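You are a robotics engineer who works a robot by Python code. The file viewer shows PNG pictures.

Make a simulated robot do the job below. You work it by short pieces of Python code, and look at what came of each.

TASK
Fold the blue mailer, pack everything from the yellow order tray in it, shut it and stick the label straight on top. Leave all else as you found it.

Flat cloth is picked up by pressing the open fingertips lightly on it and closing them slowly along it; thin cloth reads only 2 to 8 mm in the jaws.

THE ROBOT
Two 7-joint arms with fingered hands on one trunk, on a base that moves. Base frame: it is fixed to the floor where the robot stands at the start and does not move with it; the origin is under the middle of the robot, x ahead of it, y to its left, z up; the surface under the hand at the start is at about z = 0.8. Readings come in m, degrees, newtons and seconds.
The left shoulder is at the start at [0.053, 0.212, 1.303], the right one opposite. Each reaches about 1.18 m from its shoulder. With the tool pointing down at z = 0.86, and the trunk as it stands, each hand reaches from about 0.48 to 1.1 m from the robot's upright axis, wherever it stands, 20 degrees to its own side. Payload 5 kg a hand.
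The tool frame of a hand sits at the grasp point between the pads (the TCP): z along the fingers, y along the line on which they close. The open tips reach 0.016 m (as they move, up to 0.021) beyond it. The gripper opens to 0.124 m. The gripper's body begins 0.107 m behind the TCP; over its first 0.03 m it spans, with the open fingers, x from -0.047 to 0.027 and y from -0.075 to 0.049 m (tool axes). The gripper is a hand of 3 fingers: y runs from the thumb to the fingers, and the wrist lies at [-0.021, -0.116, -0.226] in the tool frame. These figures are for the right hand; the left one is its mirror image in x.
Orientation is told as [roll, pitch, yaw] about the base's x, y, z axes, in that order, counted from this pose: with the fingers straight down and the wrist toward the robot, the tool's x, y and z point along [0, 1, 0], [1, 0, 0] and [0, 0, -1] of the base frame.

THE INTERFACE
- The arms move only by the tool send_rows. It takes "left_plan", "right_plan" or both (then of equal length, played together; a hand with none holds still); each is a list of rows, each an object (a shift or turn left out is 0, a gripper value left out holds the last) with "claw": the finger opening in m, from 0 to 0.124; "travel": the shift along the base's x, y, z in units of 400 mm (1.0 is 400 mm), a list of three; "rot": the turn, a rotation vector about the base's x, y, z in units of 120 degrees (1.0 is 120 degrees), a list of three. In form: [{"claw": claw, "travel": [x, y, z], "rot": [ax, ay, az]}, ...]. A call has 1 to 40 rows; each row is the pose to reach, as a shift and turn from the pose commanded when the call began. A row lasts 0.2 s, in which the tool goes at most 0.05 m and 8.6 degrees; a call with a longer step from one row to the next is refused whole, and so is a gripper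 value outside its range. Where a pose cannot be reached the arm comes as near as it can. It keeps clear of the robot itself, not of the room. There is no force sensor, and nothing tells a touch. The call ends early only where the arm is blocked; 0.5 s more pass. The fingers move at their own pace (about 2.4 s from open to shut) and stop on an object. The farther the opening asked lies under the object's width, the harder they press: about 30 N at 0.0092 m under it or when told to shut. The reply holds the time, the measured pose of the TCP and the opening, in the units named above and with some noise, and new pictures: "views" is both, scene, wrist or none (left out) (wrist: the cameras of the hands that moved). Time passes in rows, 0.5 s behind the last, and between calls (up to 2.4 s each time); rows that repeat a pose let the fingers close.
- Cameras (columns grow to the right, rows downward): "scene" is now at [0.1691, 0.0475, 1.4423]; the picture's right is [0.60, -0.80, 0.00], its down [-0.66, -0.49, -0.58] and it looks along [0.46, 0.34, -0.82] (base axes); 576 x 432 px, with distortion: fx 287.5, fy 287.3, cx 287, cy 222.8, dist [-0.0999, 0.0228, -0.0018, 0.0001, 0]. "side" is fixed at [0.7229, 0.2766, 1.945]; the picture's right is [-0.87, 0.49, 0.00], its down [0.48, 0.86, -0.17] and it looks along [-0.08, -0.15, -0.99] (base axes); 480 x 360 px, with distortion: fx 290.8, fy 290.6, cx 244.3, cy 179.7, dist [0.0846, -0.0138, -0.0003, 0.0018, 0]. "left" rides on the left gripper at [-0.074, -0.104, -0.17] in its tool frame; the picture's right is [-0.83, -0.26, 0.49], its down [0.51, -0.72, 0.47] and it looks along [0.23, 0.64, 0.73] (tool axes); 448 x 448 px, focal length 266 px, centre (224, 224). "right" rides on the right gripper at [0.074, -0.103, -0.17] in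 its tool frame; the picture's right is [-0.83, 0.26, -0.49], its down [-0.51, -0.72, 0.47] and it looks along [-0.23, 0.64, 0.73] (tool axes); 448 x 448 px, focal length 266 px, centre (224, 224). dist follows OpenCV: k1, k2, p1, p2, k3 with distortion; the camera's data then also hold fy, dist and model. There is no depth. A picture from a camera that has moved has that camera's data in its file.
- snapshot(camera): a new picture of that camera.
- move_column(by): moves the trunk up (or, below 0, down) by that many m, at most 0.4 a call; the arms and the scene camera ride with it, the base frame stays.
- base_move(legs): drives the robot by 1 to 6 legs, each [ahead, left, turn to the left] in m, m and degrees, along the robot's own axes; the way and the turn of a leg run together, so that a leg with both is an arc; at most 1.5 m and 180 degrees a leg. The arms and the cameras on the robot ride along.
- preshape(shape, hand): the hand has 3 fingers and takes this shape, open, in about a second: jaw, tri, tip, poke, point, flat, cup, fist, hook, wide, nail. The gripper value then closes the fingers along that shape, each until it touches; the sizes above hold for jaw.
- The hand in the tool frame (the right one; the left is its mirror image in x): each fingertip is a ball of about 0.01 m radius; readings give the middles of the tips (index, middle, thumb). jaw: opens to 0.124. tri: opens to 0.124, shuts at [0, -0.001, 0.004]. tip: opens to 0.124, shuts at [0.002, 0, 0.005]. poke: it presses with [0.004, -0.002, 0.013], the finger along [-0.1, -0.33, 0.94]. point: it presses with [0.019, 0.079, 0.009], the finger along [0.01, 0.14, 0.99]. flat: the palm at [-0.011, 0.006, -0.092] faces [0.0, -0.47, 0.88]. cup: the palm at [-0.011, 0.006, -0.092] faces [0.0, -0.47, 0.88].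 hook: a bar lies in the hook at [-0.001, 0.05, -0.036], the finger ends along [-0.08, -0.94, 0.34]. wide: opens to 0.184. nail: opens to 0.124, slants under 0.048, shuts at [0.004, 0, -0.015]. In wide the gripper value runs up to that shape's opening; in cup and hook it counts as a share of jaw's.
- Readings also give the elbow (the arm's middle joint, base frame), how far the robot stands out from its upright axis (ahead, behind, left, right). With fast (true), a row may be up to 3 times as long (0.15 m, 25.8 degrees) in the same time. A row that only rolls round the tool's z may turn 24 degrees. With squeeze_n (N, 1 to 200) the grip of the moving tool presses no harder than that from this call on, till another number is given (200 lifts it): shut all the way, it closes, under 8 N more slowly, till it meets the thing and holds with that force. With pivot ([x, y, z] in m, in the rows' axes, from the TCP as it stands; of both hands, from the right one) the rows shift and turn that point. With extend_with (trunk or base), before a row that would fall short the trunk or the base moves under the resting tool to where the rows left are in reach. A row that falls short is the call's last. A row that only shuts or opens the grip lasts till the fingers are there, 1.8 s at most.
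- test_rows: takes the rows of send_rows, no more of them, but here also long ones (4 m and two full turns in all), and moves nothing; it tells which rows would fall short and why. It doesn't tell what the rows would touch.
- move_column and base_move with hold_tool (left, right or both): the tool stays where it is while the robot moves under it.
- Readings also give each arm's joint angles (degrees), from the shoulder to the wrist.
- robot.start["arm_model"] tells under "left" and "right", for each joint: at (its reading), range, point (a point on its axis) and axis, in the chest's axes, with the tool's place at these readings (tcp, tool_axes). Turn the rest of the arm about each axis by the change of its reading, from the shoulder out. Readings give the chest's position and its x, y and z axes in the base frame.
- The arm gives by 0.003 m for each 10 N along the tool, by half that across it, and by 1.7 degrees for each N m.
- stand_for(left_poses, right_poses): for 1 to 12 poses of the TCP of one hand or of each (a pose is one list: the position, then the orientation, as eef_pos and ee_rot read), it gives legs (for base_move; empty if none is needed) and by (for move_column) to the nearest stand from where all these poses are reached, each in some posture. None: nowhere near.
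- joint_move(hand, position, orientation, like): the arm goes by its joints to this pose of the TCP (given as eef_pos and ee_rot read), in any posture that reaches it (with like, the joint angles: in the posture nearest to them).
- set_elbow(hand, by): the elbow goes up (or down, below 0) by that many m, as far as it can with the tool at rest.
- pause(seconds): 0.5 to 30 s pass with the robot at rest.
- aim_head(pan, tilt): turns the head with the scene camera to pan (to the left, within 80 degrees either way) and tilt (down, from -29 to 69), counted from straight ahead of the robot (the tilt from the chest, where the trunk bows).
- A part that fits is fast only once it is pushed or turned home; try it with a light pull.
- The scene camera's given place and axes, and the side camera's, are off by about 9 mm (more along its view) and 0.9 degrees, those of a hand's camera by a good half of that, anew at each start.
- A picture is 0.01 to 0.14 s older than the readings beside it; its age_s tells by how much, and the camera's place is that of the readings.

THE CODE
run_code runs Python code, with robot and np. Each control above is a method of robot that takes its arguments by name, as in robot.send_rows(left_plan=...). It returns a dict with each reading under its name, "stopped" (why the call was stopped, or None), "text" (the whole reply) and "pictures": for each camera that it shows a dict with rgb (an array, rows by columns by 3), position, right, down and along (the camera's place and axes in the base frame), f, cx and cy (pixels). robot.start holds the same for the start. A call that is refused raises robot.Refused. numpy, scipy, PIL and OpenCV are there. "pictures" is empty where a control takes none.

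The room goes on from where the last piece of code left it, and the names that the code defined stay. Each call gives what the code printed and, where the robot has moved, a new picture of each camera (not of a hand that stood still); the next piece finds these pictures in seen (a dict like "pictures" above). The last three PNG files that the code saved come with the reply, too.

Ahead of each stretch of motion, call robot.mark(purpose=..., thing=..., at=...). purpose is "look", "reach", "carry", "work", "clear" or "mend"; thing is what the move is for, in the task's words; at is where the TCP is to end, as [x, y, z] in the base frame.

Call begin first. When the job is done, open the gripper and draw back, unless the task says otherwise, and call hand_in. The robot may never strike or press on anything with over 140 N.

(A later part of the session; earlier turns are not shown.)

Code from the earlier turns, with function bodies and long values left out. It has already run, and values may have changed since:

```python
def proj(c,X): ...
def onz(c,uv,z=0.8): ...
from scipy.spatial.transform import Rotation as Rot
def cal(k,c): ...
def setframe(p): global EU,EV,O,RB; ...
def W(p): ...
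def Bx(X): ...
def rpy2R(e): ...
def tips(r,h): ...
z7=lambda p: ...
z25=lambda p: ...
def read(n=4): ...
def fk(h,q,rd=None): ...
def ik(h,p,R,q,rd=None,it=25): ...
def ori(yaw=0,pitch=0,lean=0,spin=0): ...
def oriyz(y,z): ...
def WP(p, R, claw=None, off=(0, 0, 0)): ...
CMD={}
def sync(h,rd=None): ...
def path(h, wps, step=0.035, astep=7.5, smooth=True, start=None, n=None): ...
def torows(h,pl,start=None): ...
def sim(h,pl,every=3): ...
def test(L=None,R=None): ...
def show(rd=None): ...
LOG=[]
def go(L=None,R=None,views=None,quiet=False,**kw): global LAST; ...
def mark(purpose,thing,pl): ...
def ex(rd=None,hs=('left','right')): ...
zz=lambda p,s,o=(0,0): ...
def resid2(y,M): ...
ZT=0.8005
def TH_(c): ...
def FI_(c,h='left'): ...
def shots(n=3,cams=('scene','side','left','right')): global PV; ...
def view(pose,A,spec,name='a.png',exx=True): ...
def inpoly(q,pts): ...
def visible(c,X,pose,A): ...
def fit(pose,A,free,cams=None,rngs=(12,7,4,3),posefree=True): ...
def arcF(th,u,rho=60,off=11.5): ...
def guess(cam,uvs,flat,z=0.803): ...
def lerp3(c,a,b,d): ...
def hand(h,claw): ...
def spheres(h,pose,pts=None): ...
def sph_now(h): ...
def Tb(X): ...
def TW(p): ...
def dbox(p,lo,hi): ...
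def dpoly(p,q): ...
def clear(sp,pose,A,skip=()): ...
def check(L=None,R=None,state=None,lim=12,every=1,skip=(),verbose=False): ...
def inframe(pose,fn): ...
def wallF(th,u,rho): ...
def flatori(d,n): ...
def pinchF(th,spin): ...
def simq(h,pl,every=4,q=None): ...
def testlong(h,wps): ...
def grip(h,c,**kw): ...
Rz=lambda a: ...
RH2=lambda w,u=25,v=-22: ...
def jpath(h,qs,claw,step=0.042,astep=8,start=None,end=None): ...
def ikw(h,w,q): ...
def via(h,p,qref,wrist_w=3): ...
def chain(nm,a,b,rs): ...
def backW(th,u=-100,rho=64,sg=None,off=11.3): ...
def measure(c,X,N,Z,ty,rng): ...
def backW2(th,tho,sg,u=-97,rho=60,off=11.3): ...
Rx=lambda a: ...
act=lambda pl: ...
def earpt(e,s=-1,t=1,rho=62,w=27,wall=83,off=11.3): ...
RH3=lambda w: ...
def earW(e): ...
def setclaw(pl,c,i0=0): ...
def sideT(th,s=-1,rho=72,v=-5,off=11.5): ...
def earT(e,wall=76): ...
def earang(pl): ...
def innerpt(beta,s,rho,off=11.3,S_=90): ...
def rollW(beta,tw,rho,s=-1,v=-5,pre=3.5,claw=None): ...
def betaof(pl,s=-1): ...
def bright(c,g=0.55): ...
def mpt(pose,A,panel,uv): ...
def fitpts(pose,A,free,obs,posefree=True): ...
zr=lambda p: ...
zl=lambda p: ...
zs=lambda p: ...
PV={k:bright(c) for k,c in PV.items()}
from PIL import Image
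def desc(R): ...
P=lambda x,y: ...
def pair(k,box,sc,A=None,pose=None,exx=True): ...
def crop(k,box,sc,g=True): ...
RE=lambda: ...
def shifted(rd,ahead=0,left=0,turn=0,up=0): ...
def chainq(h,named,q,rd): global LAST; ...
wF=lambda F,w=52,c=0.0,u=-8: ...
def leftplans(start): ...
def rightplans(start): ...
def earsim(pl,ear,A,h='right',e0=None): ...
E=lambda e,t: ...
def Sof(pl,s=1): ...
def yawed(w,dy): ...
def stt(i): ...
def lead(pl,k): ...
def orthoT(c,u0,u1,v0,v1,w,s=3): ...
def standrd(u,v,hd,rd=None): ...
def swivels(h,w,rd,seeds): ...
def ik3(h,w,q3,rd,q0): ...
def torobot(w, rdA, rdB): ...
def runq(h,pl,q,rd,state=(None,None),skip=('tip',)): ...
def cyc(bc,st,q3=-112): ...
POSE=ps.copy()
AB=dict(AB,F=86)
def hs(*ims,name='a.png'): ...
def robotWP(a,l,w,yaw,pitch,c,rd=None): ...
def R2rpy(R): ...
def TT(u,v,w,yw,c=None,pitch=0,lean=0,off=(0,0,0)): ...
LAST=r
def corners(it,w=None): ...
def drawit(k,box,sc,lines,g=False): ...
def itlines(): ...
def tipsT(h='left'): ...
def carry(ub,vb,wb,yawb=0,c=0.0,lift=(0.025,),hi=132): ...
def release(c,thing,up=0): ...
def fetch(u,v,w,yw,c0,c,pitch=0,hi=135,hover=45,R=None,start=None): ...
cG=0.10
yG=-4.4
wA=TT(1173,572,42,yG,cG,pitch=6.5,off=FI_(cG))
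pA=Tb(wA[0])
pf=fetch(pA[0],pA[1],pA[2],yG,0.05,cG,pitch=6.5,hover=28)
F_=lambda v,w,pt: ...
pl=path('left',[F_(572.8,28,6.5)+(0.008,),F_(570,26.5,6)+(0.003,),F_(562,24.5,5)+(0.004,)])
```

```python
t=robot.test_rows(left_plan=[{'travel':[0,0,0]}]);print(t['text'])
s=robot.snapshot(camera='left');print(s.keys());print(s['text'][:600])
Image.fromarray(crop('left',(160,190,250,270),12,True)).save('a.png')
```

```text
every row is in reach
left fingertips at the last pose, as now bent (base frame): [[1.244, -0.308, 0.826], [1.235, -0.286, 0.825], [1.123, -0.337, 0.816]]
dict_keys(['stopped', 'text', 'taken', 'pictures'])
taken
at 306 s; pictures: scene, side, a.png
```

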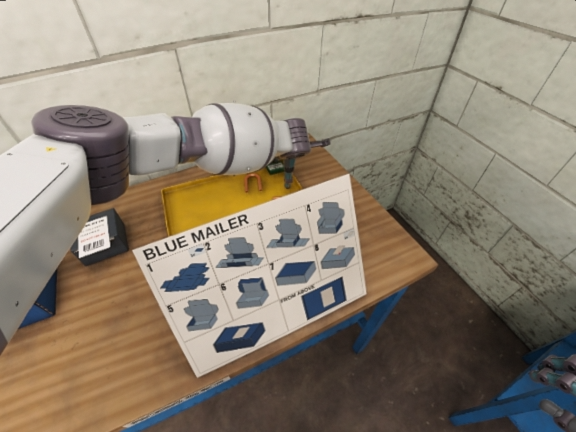

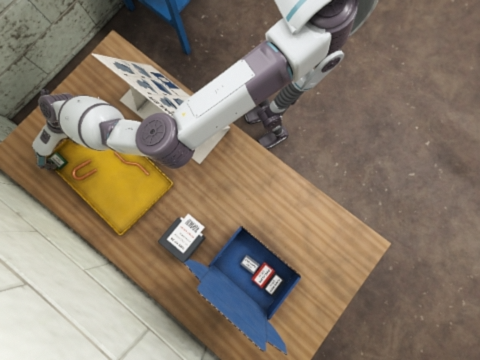

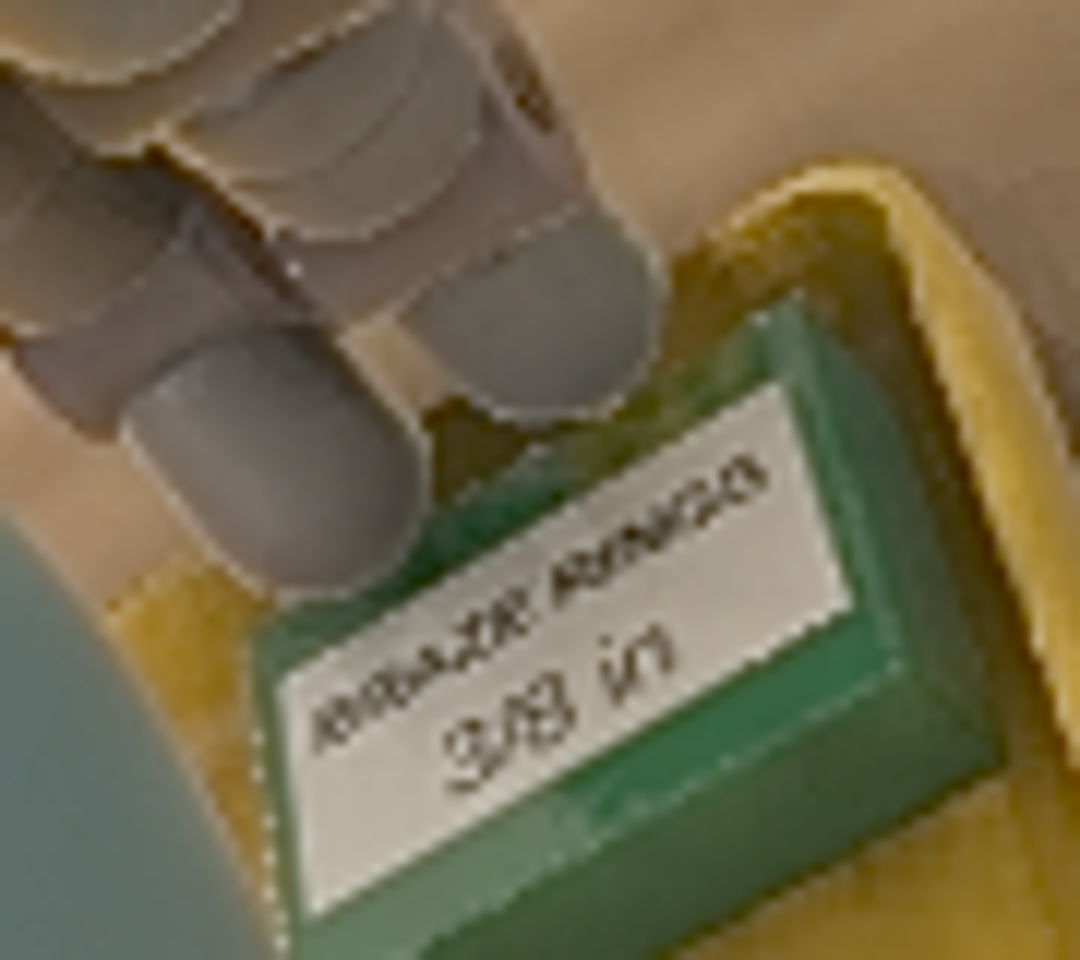

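```python
import inspect
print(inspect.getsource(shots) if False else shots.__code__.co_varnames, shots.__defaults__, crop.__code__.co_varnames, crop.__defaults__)
shots(4,('scene','side','left'))
PB={k:bright(PV[k]) for k in PV}
show(); print(tipsT(), Tb(CMD['left'][0]), CMD['left'][2])
Image.fromarray(np.clip(PB['left']['rgb'],0,255).astype(np.uint8)).resize((896,896),Image.BICUBIC).save('a.png')
orthoT(PB['scene'],760,1260,290,640,15,2).save('b.png')
orthoT(PB['side'],760,1260,290,640,15,2).save('c.png')
```

```text
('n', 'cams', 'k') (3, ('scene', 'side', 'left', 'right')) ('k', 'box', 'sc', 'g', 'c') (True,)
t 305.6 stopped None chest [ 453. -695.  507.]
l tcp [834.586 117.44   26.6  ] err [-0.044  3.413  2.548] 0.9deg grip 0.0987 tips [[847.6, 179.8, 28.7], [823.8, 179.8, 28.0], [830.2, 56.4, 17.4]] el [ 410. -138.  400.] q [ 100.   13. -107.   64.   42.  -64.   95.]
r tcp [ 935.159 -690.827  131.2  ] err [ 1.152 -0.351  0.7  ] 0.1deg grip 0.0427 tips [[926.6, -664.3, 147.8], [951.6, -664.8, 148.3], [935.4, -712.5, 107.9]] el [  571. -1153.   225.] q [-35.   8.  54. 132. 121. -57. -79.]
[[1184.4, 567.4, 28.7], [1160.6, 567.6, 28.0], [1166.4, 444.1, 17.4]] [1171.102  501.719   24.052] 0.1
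at 306 s; pictures: a.png, b.png, c.png
```

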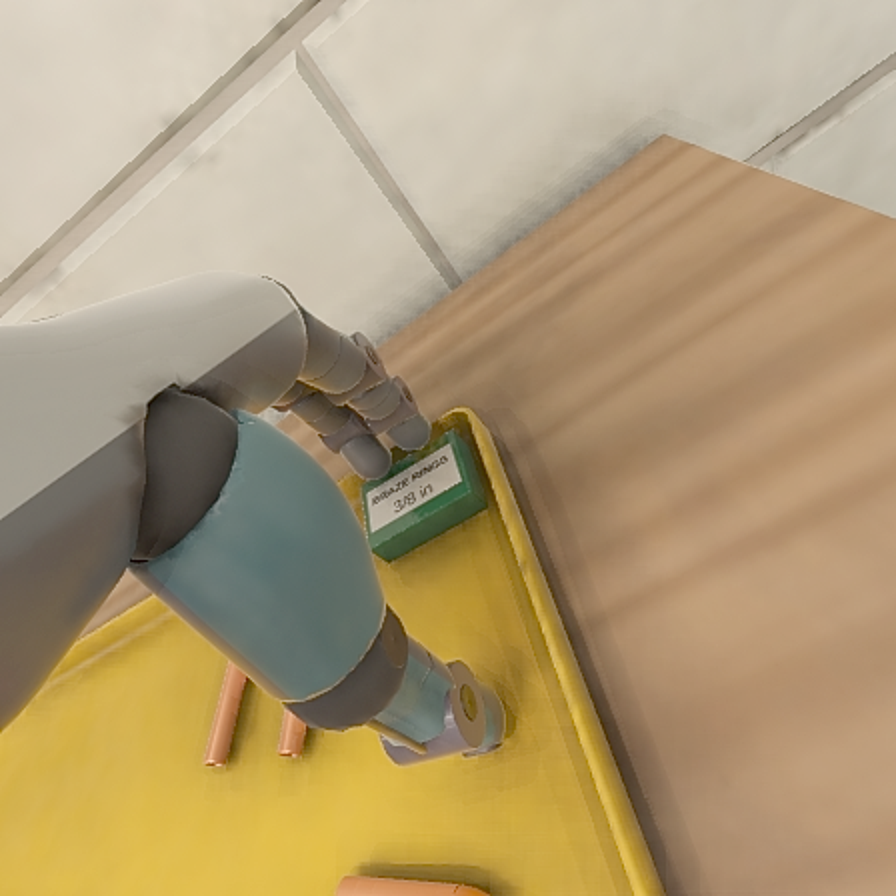

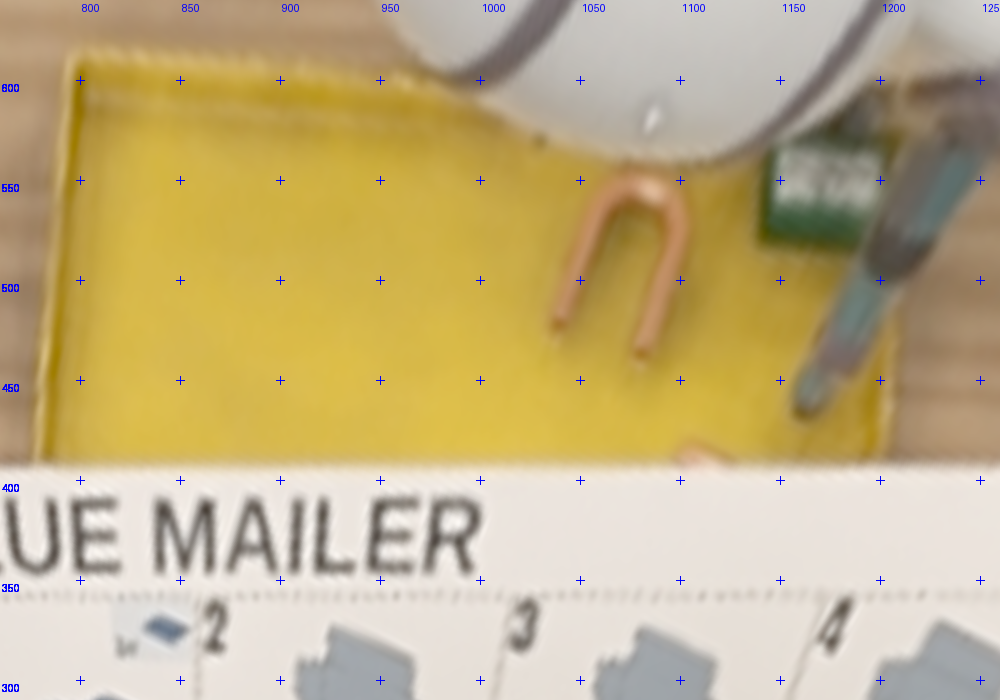

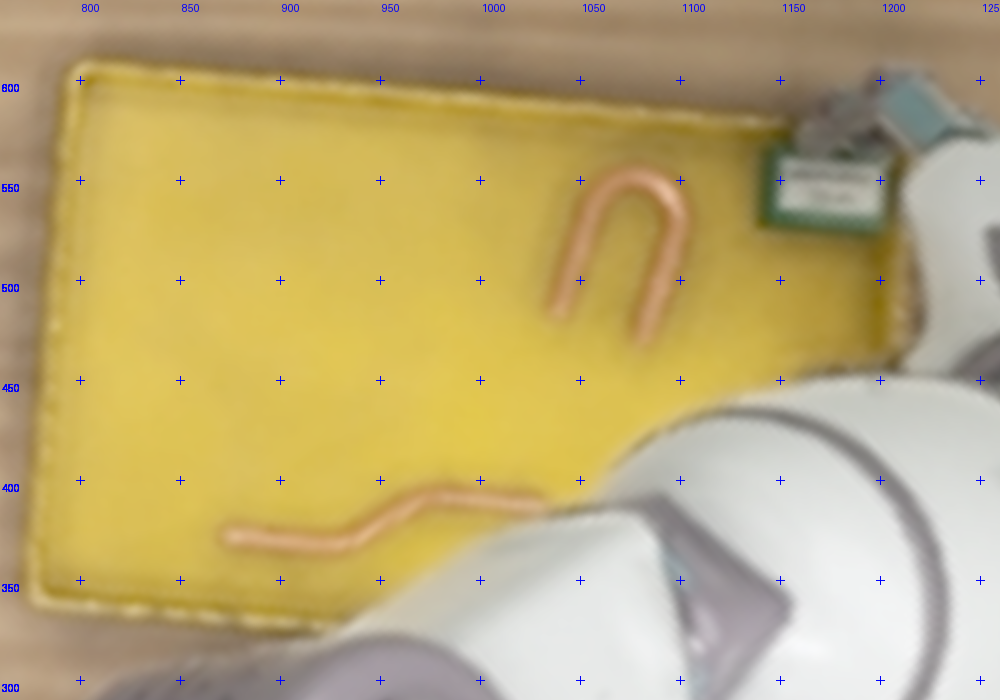

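```python
c=PB['left']
im=Image.fromarray(np.clip(c['rgb'],0,255).astype(np.uint8)).crop((150,170,270,290)).resize((960,960),Image.BICUBIC)
from PIL import ImageDraw
d=ImageDraw.Draw(im)
def pp(X): 
    uv=proj(c,np.atleast_2d(X)); return (uv+0.5-np.array([150,170]))*8
tp=tips(LAST,'left')
for t in tp:
    x,y=pp(t)[0]; r=8*266*0.01/np.dot(t-c['position'],c['along']); d.ellipse([x-r,y-r,x+r,y+r],outline=(255,0,0))
def boxpts(cu,cv,hd,a,b,w):
    R=Rot.from_euler('z',hd,degrees=True).as_matrix()[:2,:2]
    return np.array([list(np.array([cu,cv])+R@np.array([sx*a/2,sy*b/2]))+[w] for sx,sy in [(-1,-1),(1,-1),(1,1),(-1,1),(-1,-1)]])
for w in (20,3):
    d.line([tuple(p) for p in pp(TW(boxpts(1173,546.5,-4.4,55,39.5,w)))],fill=(0,0,255))
im.save('a.png')
for r in LOG[-8:]:
    print(r['t'],Tb(np.array(r['left_eef_pos'])).round(1),Tb(tips(r,'left')).round(1).tolist(),r['left_gripper_width'])
```

```text
288.7 [859.6 551.8  51.2] [[845.5, 586.2, 47.9], [826.4, 571.2, 47.7], [880.9, 522.5, 45.4]] 0.0508
289.8 [859.7 555.9  21.8] [[845.8, 590.2, 18.4], [826.6, 575.3, 18.1], [882.0, 527.1, 16.7]] 0.0509
291.1 [860.1 555.5  21.4] [[852.0, 582.9, 17.7], [831.8, 568.1, 18.1], [877.0, 532.0, 17.0]] 0.036
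292.3 [858.1 554.9  55.4] [[849.4, 581.9, 53.3], [829.8, 567.4, 52.2], [875.1, 531.5, 50.9]] 0.0356
296.7 [350.4 389.8  21.2] [[359.4, 416.7, 19.0], [335.0, 416.7, 18.1], [350.1, 360.9, 16.7]] 0.0356
298.0 [350.6 389.9  21.6] [[360.0, 425.0, 18.0], [334.9, 425.8, 18.7], [350.6, 354.5, 16.5]] 0.0501
304.2 [1171.9  511.3   39.6] [[1184.5, 569.7, 41.0], [1161.3, 572.8, 41.0], [1166.9, 450.4, 29.7]] 0.0977
305.6 [1171.1  505.1   26.6] [[1184.4, 567.4, 28.7], [1160.6, 567.6, 28.0], [1166.4, 444.1, 17.4]] 0.0987
at 306 s; pictures: a.png
```

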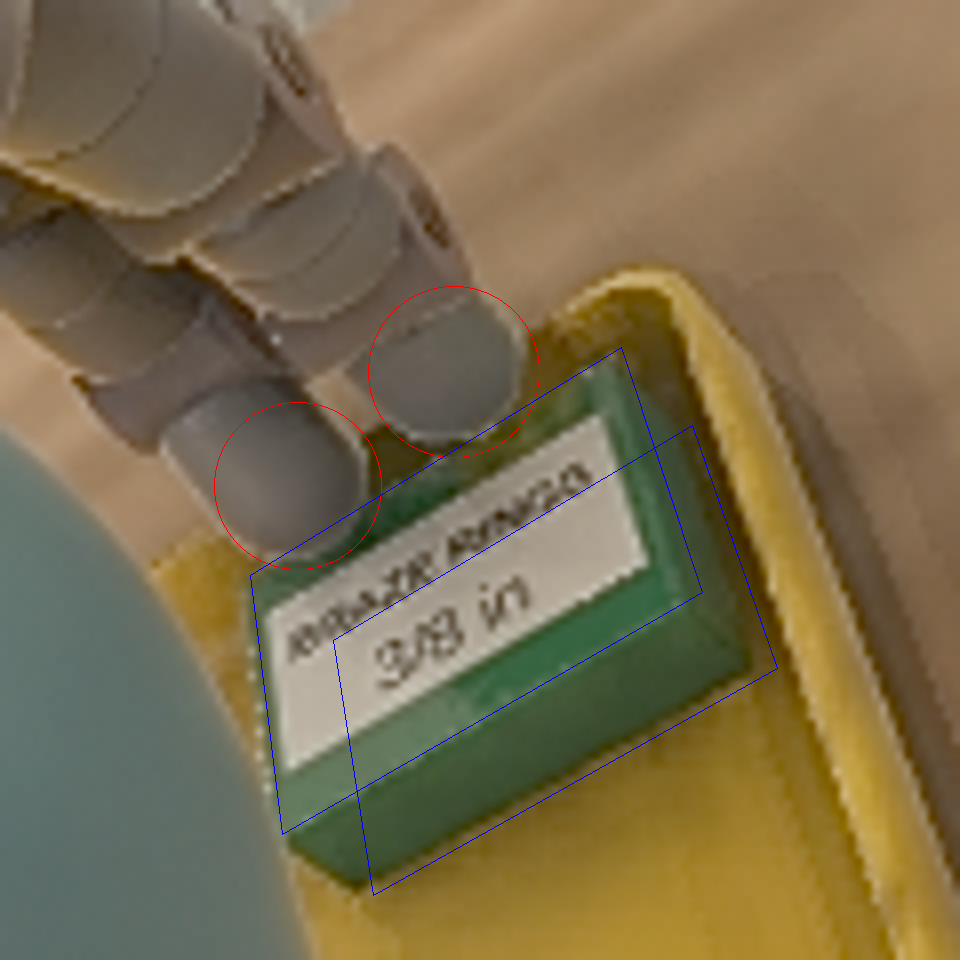

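```python
pl=path('left',[F_(556,24.5,3.5),F_(546,24,2.5)],step=0.005)
print(len(pl));mark('work','green box',pl)
rd=go(L=pl,views='wrist')
print(tipsT())
shots(3,('left',));PB['left']=bright(PV['left'])
def zoomL(box=(130,150,310,330),extra=()):
    c=PB['left'];sc=960/(box[2]-box[0])
    im=Image.fromarray(np.clip(c['rgb'],0,255).astype(np.uint8)).crop(box).resize((960,int((box[3]-box[1])*sc)),Image.BICUBIC);d=ImageDraw.Draw(im)
    pp=lambda X:(proj(c,np.atleast_2d(X))+0.5-np.array(box[:2]))*sc
    for t in tips(LAST,'left'):
        x,y=pp(t)[0]; r=sc*266*0.01/np.dot(t-c['position'],c['along']); d.ellipse([x-r,y-r,x+r,y+r],outline=(255,0,0))
    for e in extra: d.line([tuple(p) for p in pp(TW(e))],fill=(0,0,255))
    return im
zoomL(extra=[boxpts(1173,546.5,-4.4,55,39.5,w) for w in (20,3)]).save('a.png')
```

```text
4
t 307.0 stopped None chest [ 453. -695.  507.]
l tcp [835.119  99.577  30.2  ] err [1.63  1.519 4.022] 1.2deg grip 0.0979 tips [[848.1, 158.3, 28.1], [824.5, 159.7, 28.8], [830.4, 38.3, 23.3]] el [ 402. -134.  405.] q [ 101.   14. -106.   66.   44.  -65.   94.]
r tcp [ 935.289 -690.771  131.3  ] err [ 1.282 -0.295  0.8  ] 0.1deg grip 0.0427 tips [[926.7, -664.3, 147.9], [951.7, -664.8, 148.4], [935.5, -712.4, 108.0]] el [  571. -1153.   225.] q [-35.   8.  54. 132. 121. -57. -79.]
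[[1184.8, 546.0, 28.1], [1161.2, 547.5, 28.8], [1166.5, 426.0, 23.3]]
at 307 s; pictures: scene, left, side, a.png
```

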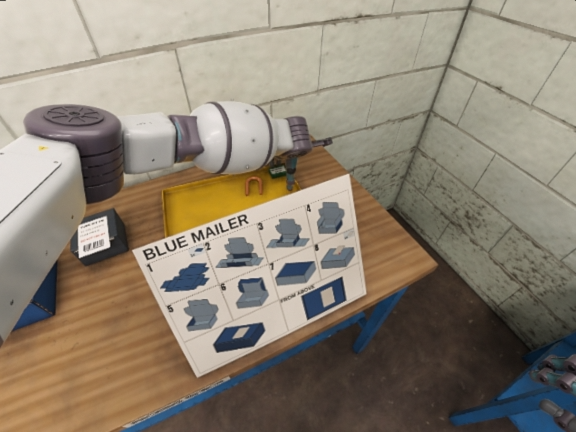

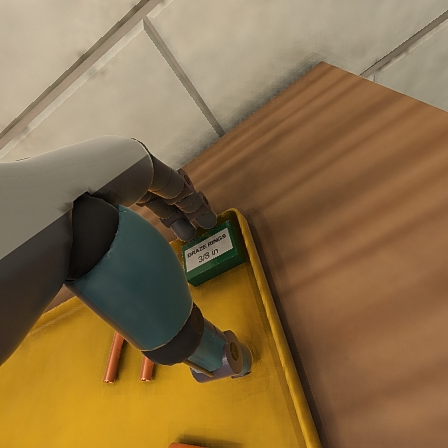

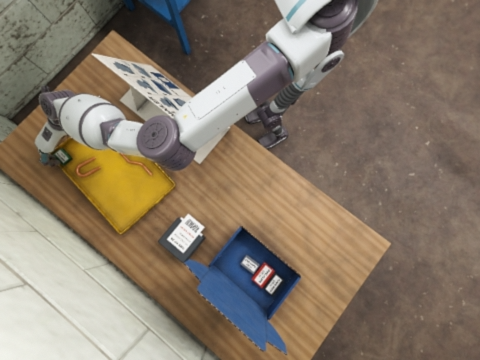

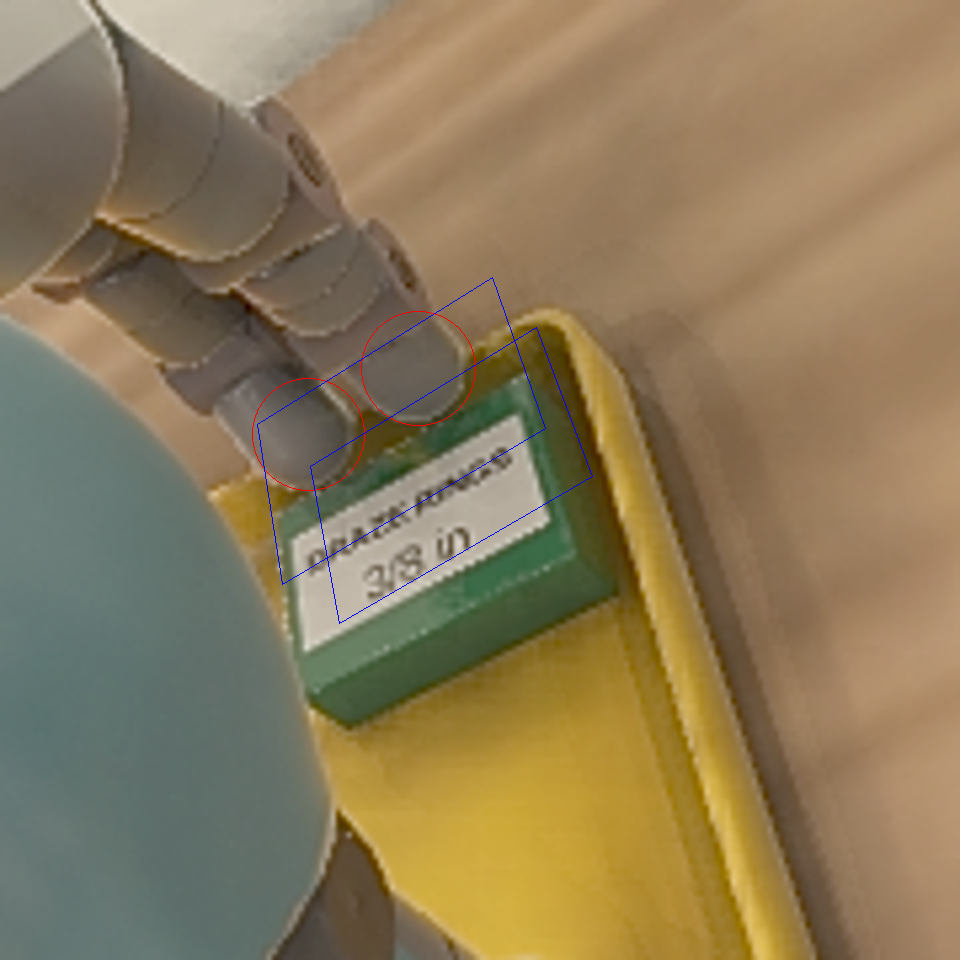

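```python
old={k:PB[k] for k in ('side','scene')}
shots(4,('scene','side'))
for k in('scene','side'):PB[k]=bright(PV[k])
a=np.array(orthoT(old['side'],760,1260,290,640,15,2));b=np.array(orthoT(PB['side'],760,1260,290,640,15,2))
Image.fromarray(np.vstack([a,b])).save('a.png')
zoomL((170,180,260,270)).save('b.png')
```

```text
at 307 s; pictures: a.png, b.png
```

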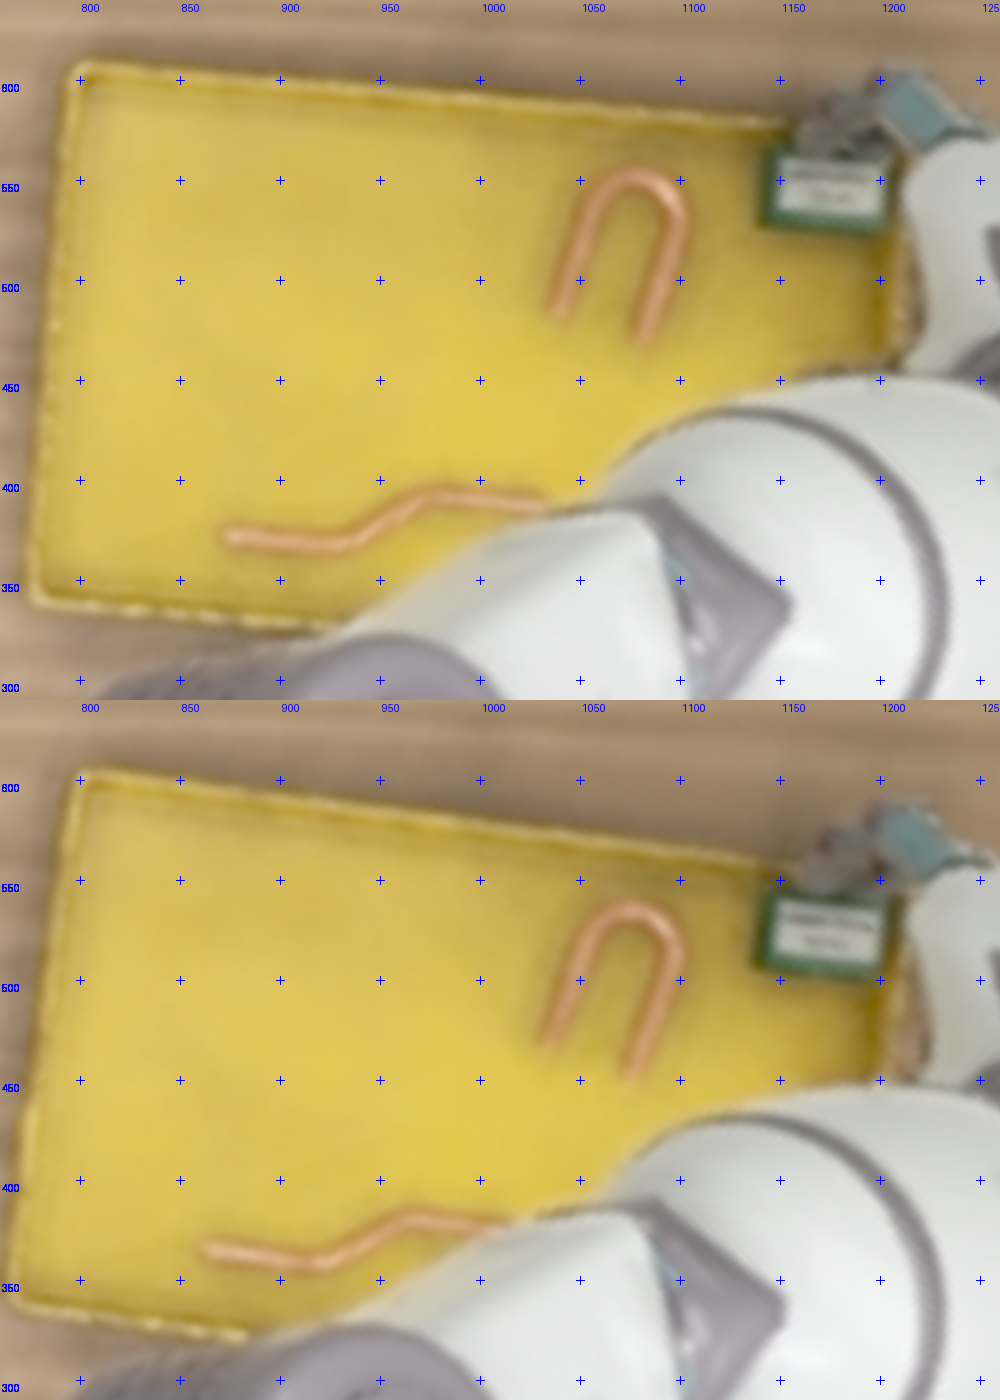

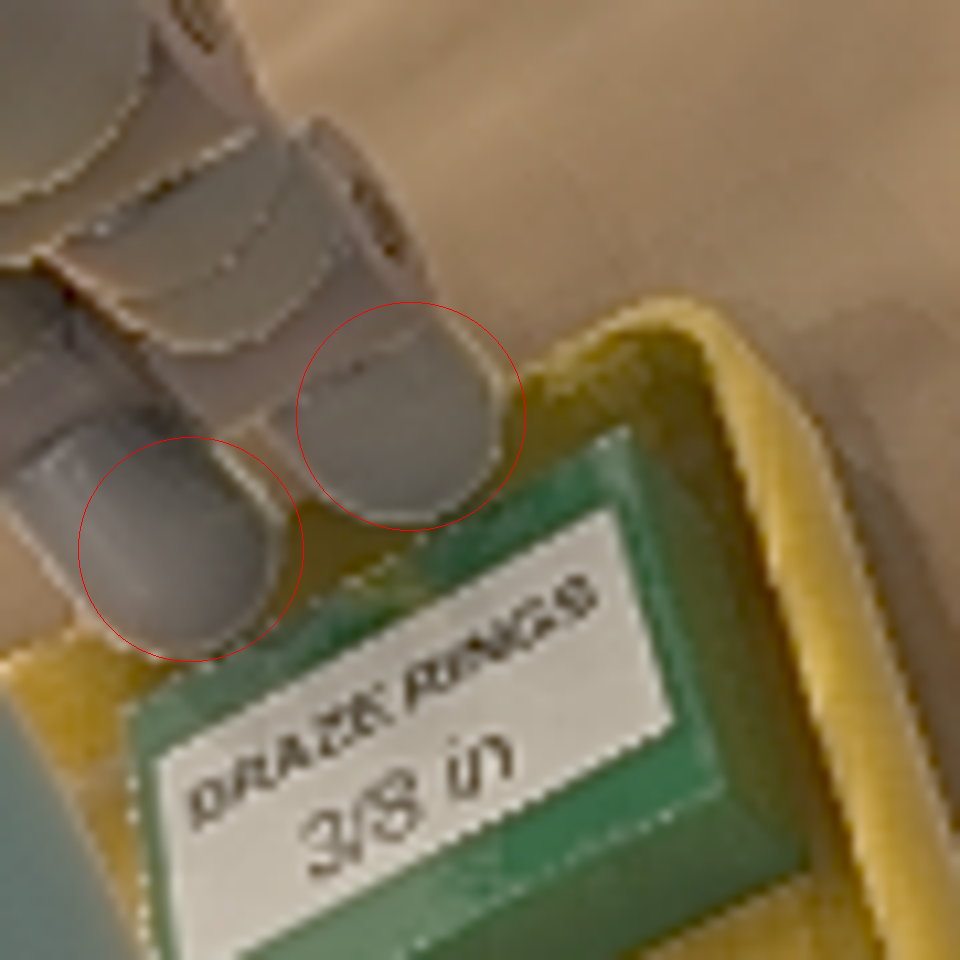

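```python
shots(6,('left','right'))
for k in('left','right'):PB[k]=bright(PV[k])
def zc(c,box,W_=640):
    sc=W_/(box[2]-box[0]);return np.array(Image.fromarray(np.clip(c['rgb'],0,255).astype(np.uint8)).crop(box).resize((W_,int((box[3]-box[1])*sc)),Image.LANCZOS))
hs(zc(PB['left'],(180,310,270,400)),zc(PB['right'],(120,150,320,350)),name='a.png')
# past pictures in which one hand's camera saw the other hand's tips close by
cand=[]
for i,r in enumerate(LOG):
    for k,c in (r.get('pictures') or {}).items():
        for h in('left','right'):
            if k==h: continue
            t=tips(r,h);dd=(t-np.array(c['position']))@np.array(c['along']);uv=proj(c,t)
            if dd[0]>0.05 and dd[0]<0.3 and (uv[0]>20).all() and (uv[0]<420).all(): cand.append((round(float(dd[0]),3),i,k,h))
print(sorted(cand)[:10],len(LOG))
```

```text
[] 79
at 307 s; pictures: a.png
```

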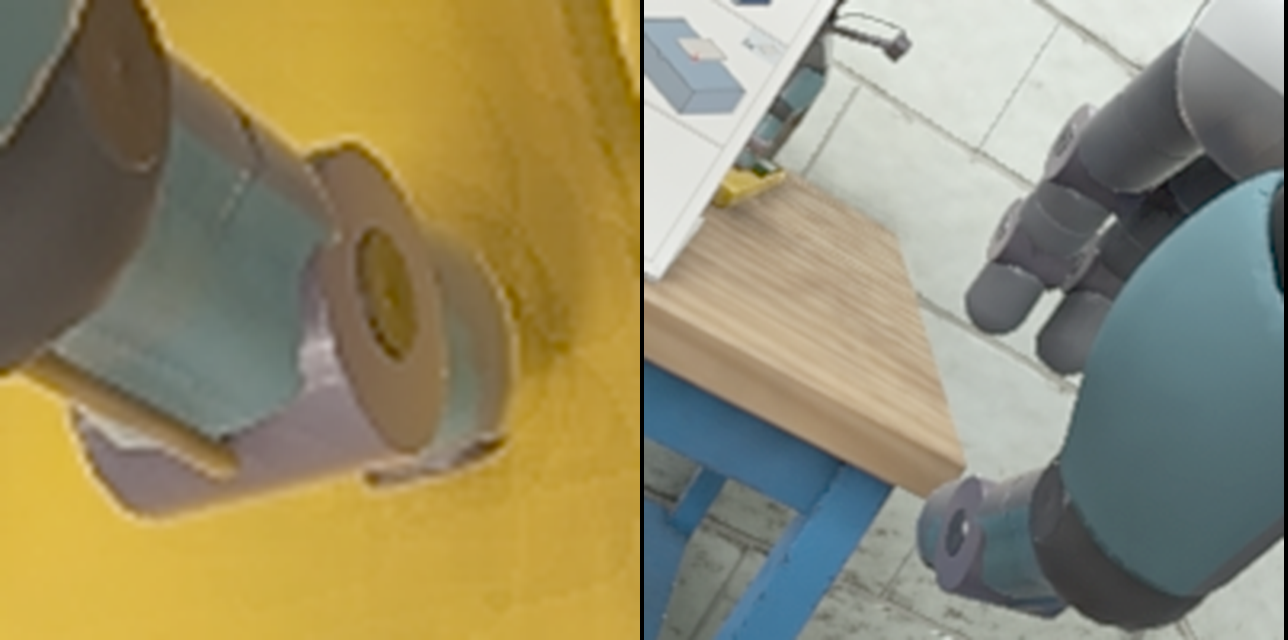

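```python
p1=path('left',[F_(556,24.5,2),F_(567.5,25,1)],step=0.006)
p2=path('left',[F_(567,35,-4),F_(561,36,-12)],step=0.008,astep=5,start=p1[-1])
p3=path('left',[F_(559,29,-12),F_(533,29,-12)],step=0.006,start=p2[-1])
print(len(p1),len(p2),len(p3))
test(L=p1+p2+p3);check(L=p1+p2+p3,verbose=3)
```

```text
4 4 6
every row is in reach
left fingertips at the last pose, as now bent (base frame): [[1.212, -0.318, 0.83], [1.205, -0.296, 0.83], [1.098, -0.345, 0.856]]
0  l q[ 100   13 -105   64   46  -65   92] el[741 255 403]
3  l q[ 100   12 -105   60   48  -63   88] el[747 253 402]
6  l q[ 101   12 -101   56   59  -65   78] el[754 252 410]
9  l q[100  11 -99  53  64 -66  73] el[759 250 407]
12  l q[ 101   12 -100   57   63  -67   76] el[750 253 409]
13  l q[ 101   13 -100   59   62  -67   77] el[745 255 410]
at 307 s; pictures: scene, side
```

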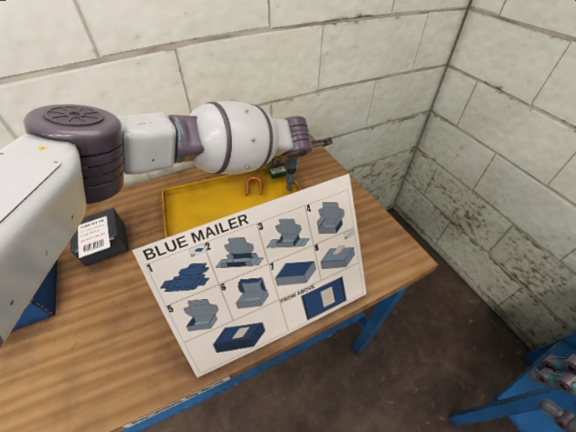

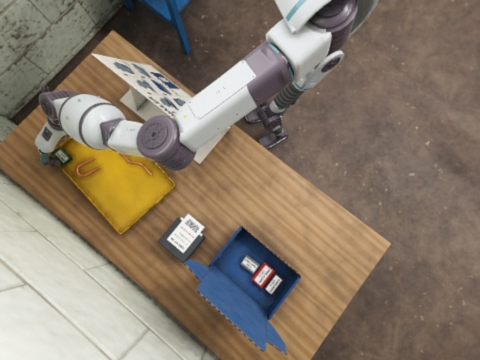

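```python
robot.mark(purpose='mend',thing='yellow order tray',at=[float(v) for v in p2[-1][0]])
rd=go(L=p1+p2)
print(tipsT())
shots(4,('left','side'))
for k in('left','side'):PB[k]=bright(PV[k])
zoomL((150,160,290,300),extra=[boxpts(1173,546.5,-4.4,55,39.5,w) for w in (20,3)]).save('a.png')
a=np.array(orthoT(old['side'],760,1260,290,640,15,2));b=np.array(orthoT(PB['side'],760,1260,290,640,15,2))
Image.fromarray(np.vstack([a,b])).save('b.png')
```

```text
t 309.1 stopped None chest [ 453. -694.  508.]
l tcp [835.741 114.935  53.   ] err [ 1.006 -0.584 -0.17 ] 0.3deg grip 0.0988 tips [[849.1, 172.1, 35.1], [824.4, 173.9, 35.0], [831.1, 54.0, 62.8]] el [ 423. -141.  408.] q [101.  11. -99.  53.  63. -66.  73.]
r tcp [ 933.802 -690.179  131.   ] err [-0.205  0.297  0.5  ] 0.1deg grip 0.0427 tips [[925.2, -663.7, 147.6], [950.2, -664.2, 148.1], [934.0, -711.9, 107.7]] el [  571. -1153.   225.] q [-35.   8.  54. 132. 121. -57. -79.]
[[1185.8, 559.7, 35.1], [1161.2, 561.6, 35.0], [1167.2, 441.7, 62.8]]
at 309 s; pictures: scene, left, side, a.png, b.png
```

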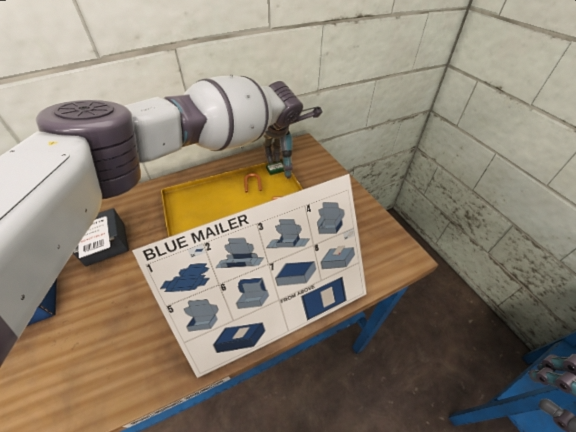

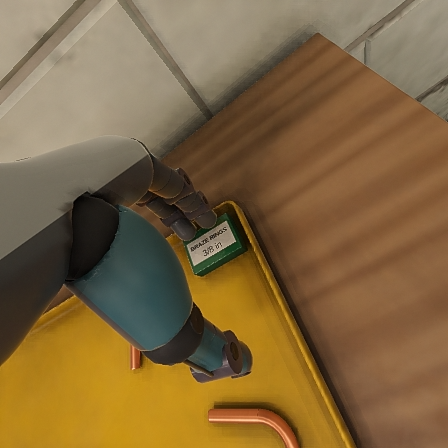

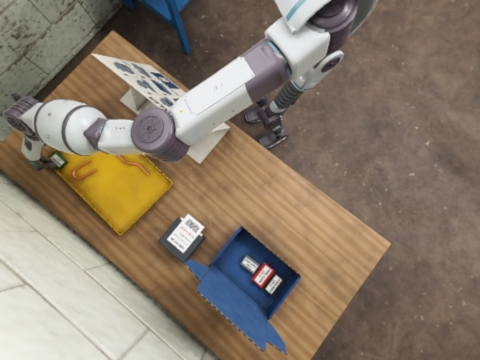

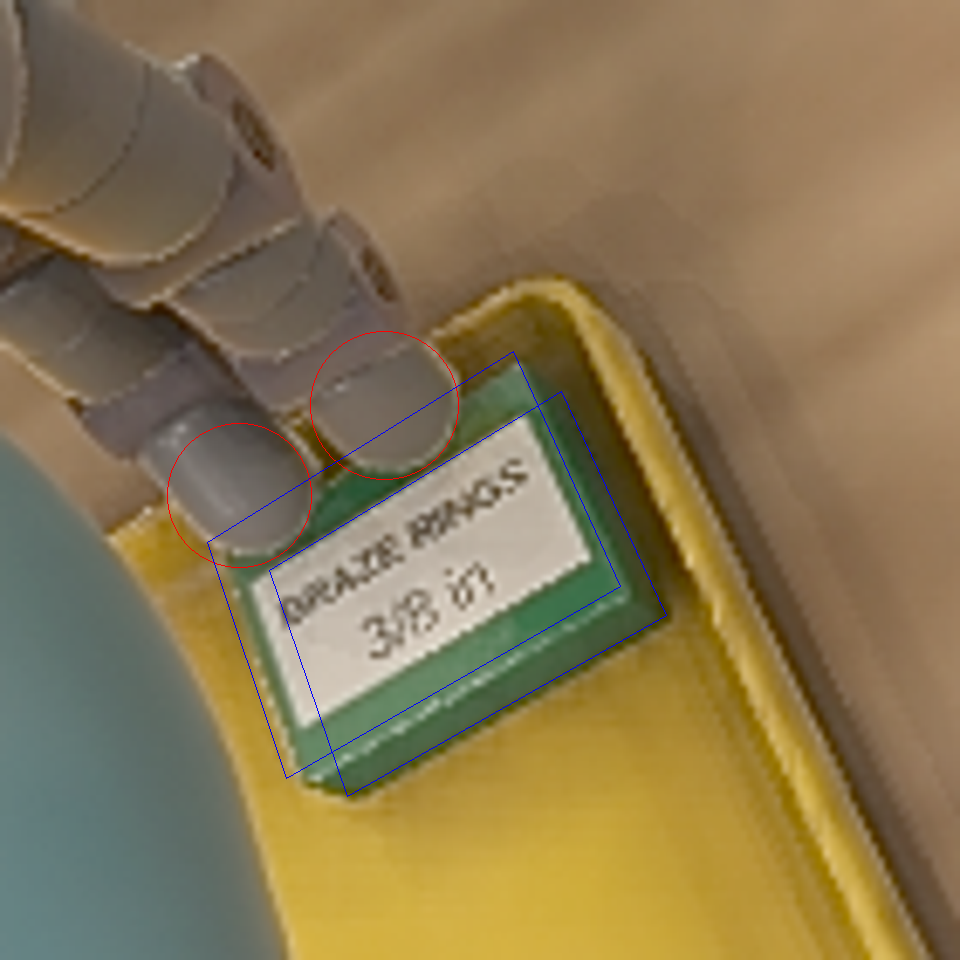

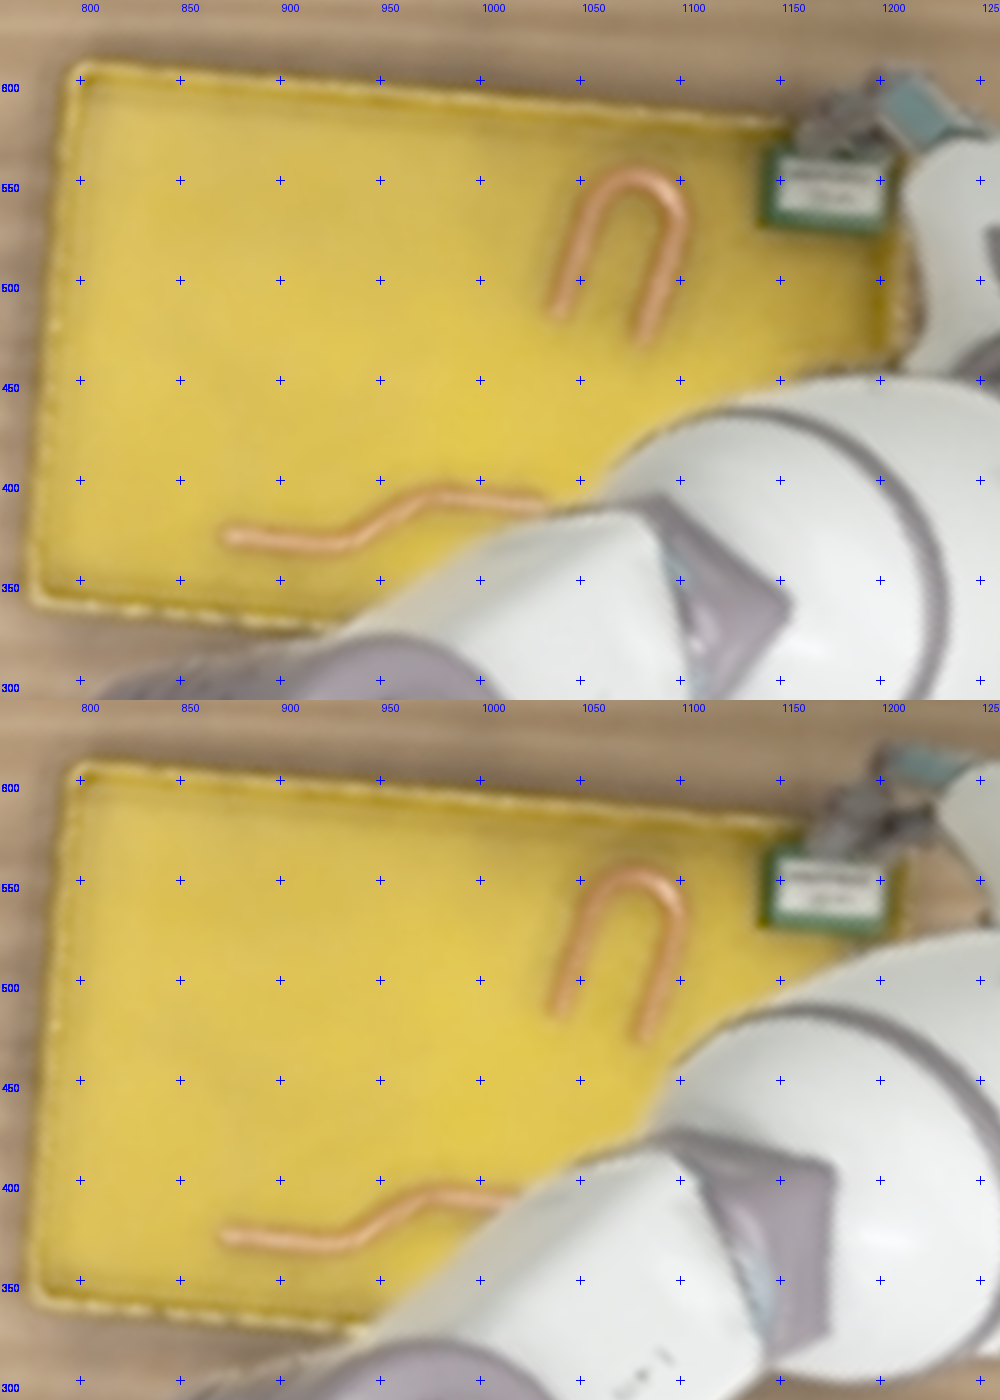

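```python
pl=path('left',[F_(561.5,28.5,-13),F_(556,28.3,-13),F_(538,28.3,-13)],step=0.005,smooth=False)
print(len(pl));mark('work','green box',pl)
rd=go(L=pl)
print(tipsT())
shots(4,('left','side'))
for k in('left','side'):PB[k]=bright(PV[k])
zoomL((150,140,290,280),extra=[boxpts(1173,546.5,-4.4,55,39.5,w) for w in (20,3)]).save('a.png')
orthoT(PB['side'],760,1260,290,640,15,2).save('b.png')
```

```text
7
t 311.0 stopped None chest [ 453. -694.  507.]
l tcp [833.328  93.724  48.5  ] err [0.214 0.907 2.026] 0.3deg grip 0.0979 tips [[846.5, 150.6, 29.6], [822.7, 152.8, 31.4], [828.8, 33.0, 59.3]] el [ 416. -135.  409.] q [ 101.   12. -100.   57.   64.  -67.   76.]
r tcp [ 933.654 -690.551  130.9  ] err [-0.353 -0.075  0.4  ] 0.1deg grip 0.0427 tips [[925.1, -664.1, 147.5], [950.1, -664.6, 148.0], [933.9, -712.2, 107.6]] el [  571. -1153.   225.] q [-35.   8.  54. 132. 121. -57. -79.]
[[1183.2, 538.2, 29.6], [1159.4, 540.6, 31.4], [1164.8, 420.7, 59.3]]
at 311 s; pictures: scene, left, side, a.png, b.png
```

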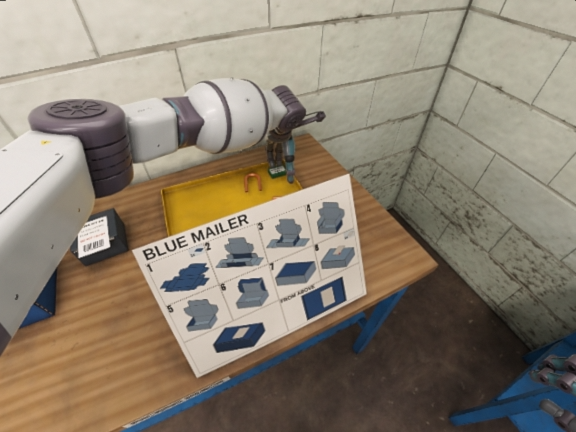

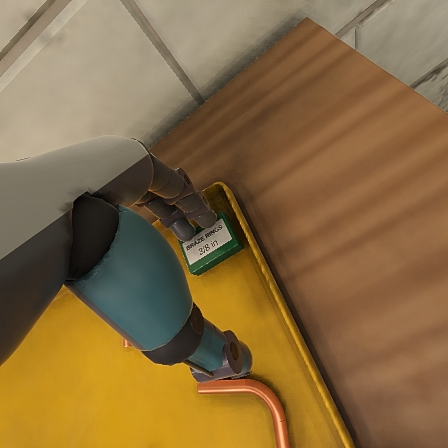

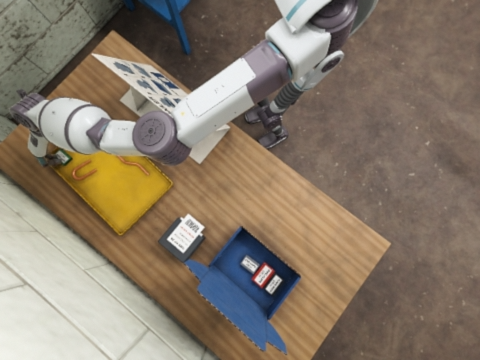

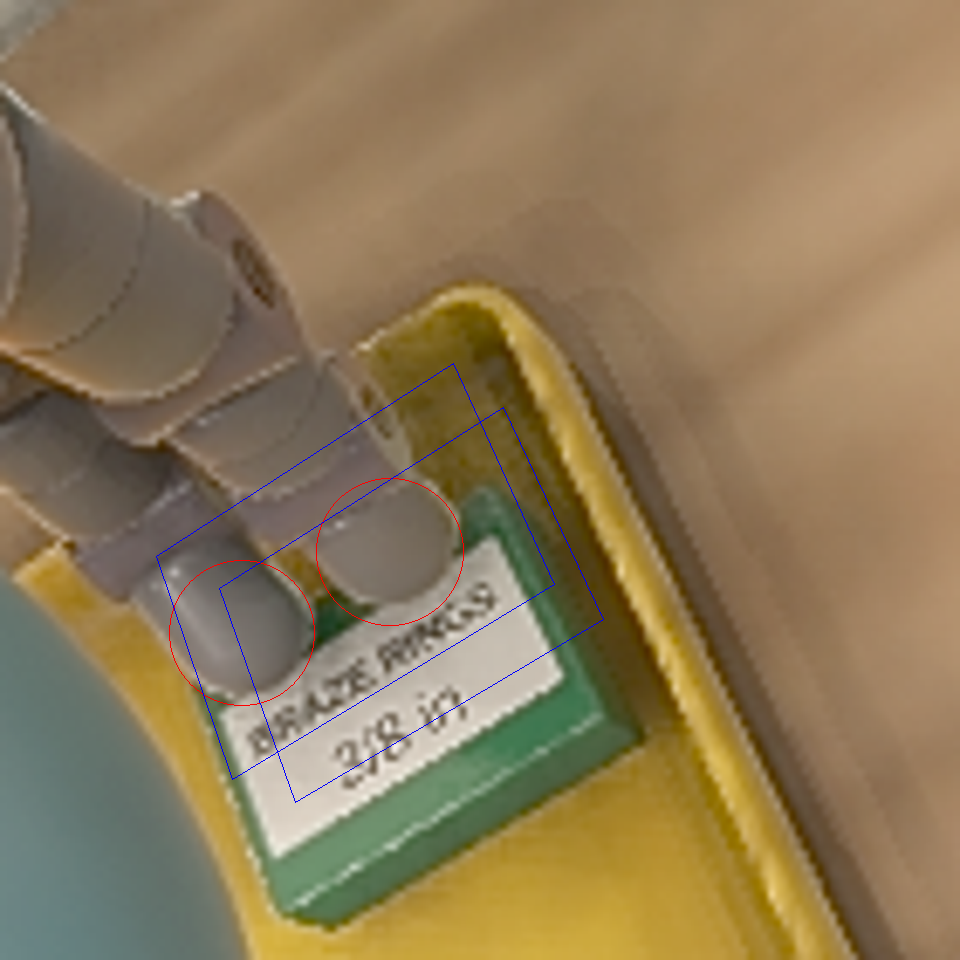

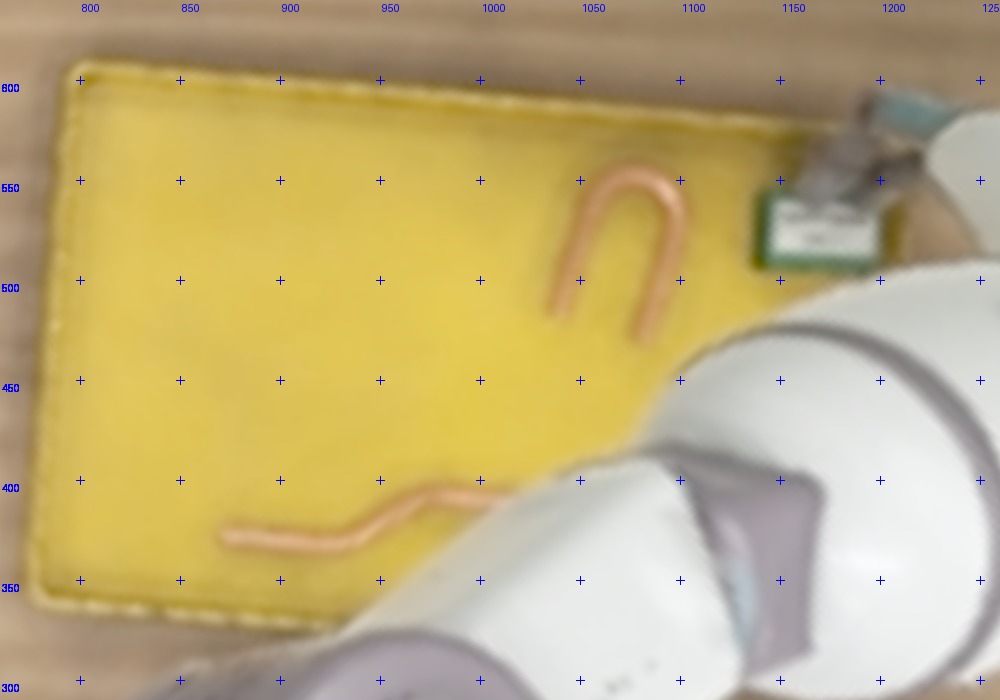

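```python
c=PB['left'];sc=960/140
cs=np.array([(280,912),(606,712),(487,487)])/sc+np.array([150,140])-0.5
P=Tb(onz(c,cs,ZT+0.0195));print(P.round(1))
e=P[1]-P[0];hd=np.degrees(np.arctan2(e[1],e[0]));ctr=(P[0]+P[2])/2;print(hd,np.linalg.norm(e),np.linalg.norm(P[2]-P[1]),ctr)
```

```text
[[1142.6  507.8   19.5]
 [1196.4  505.1   19.5]
 [1197.2  543.9   19.5]]
-2.874813122317558 53.80556755755622 38.80120934977232 [1169.914  525.895   19.5  ]
at 311 s; pictures: none, as the robot has not moved
```

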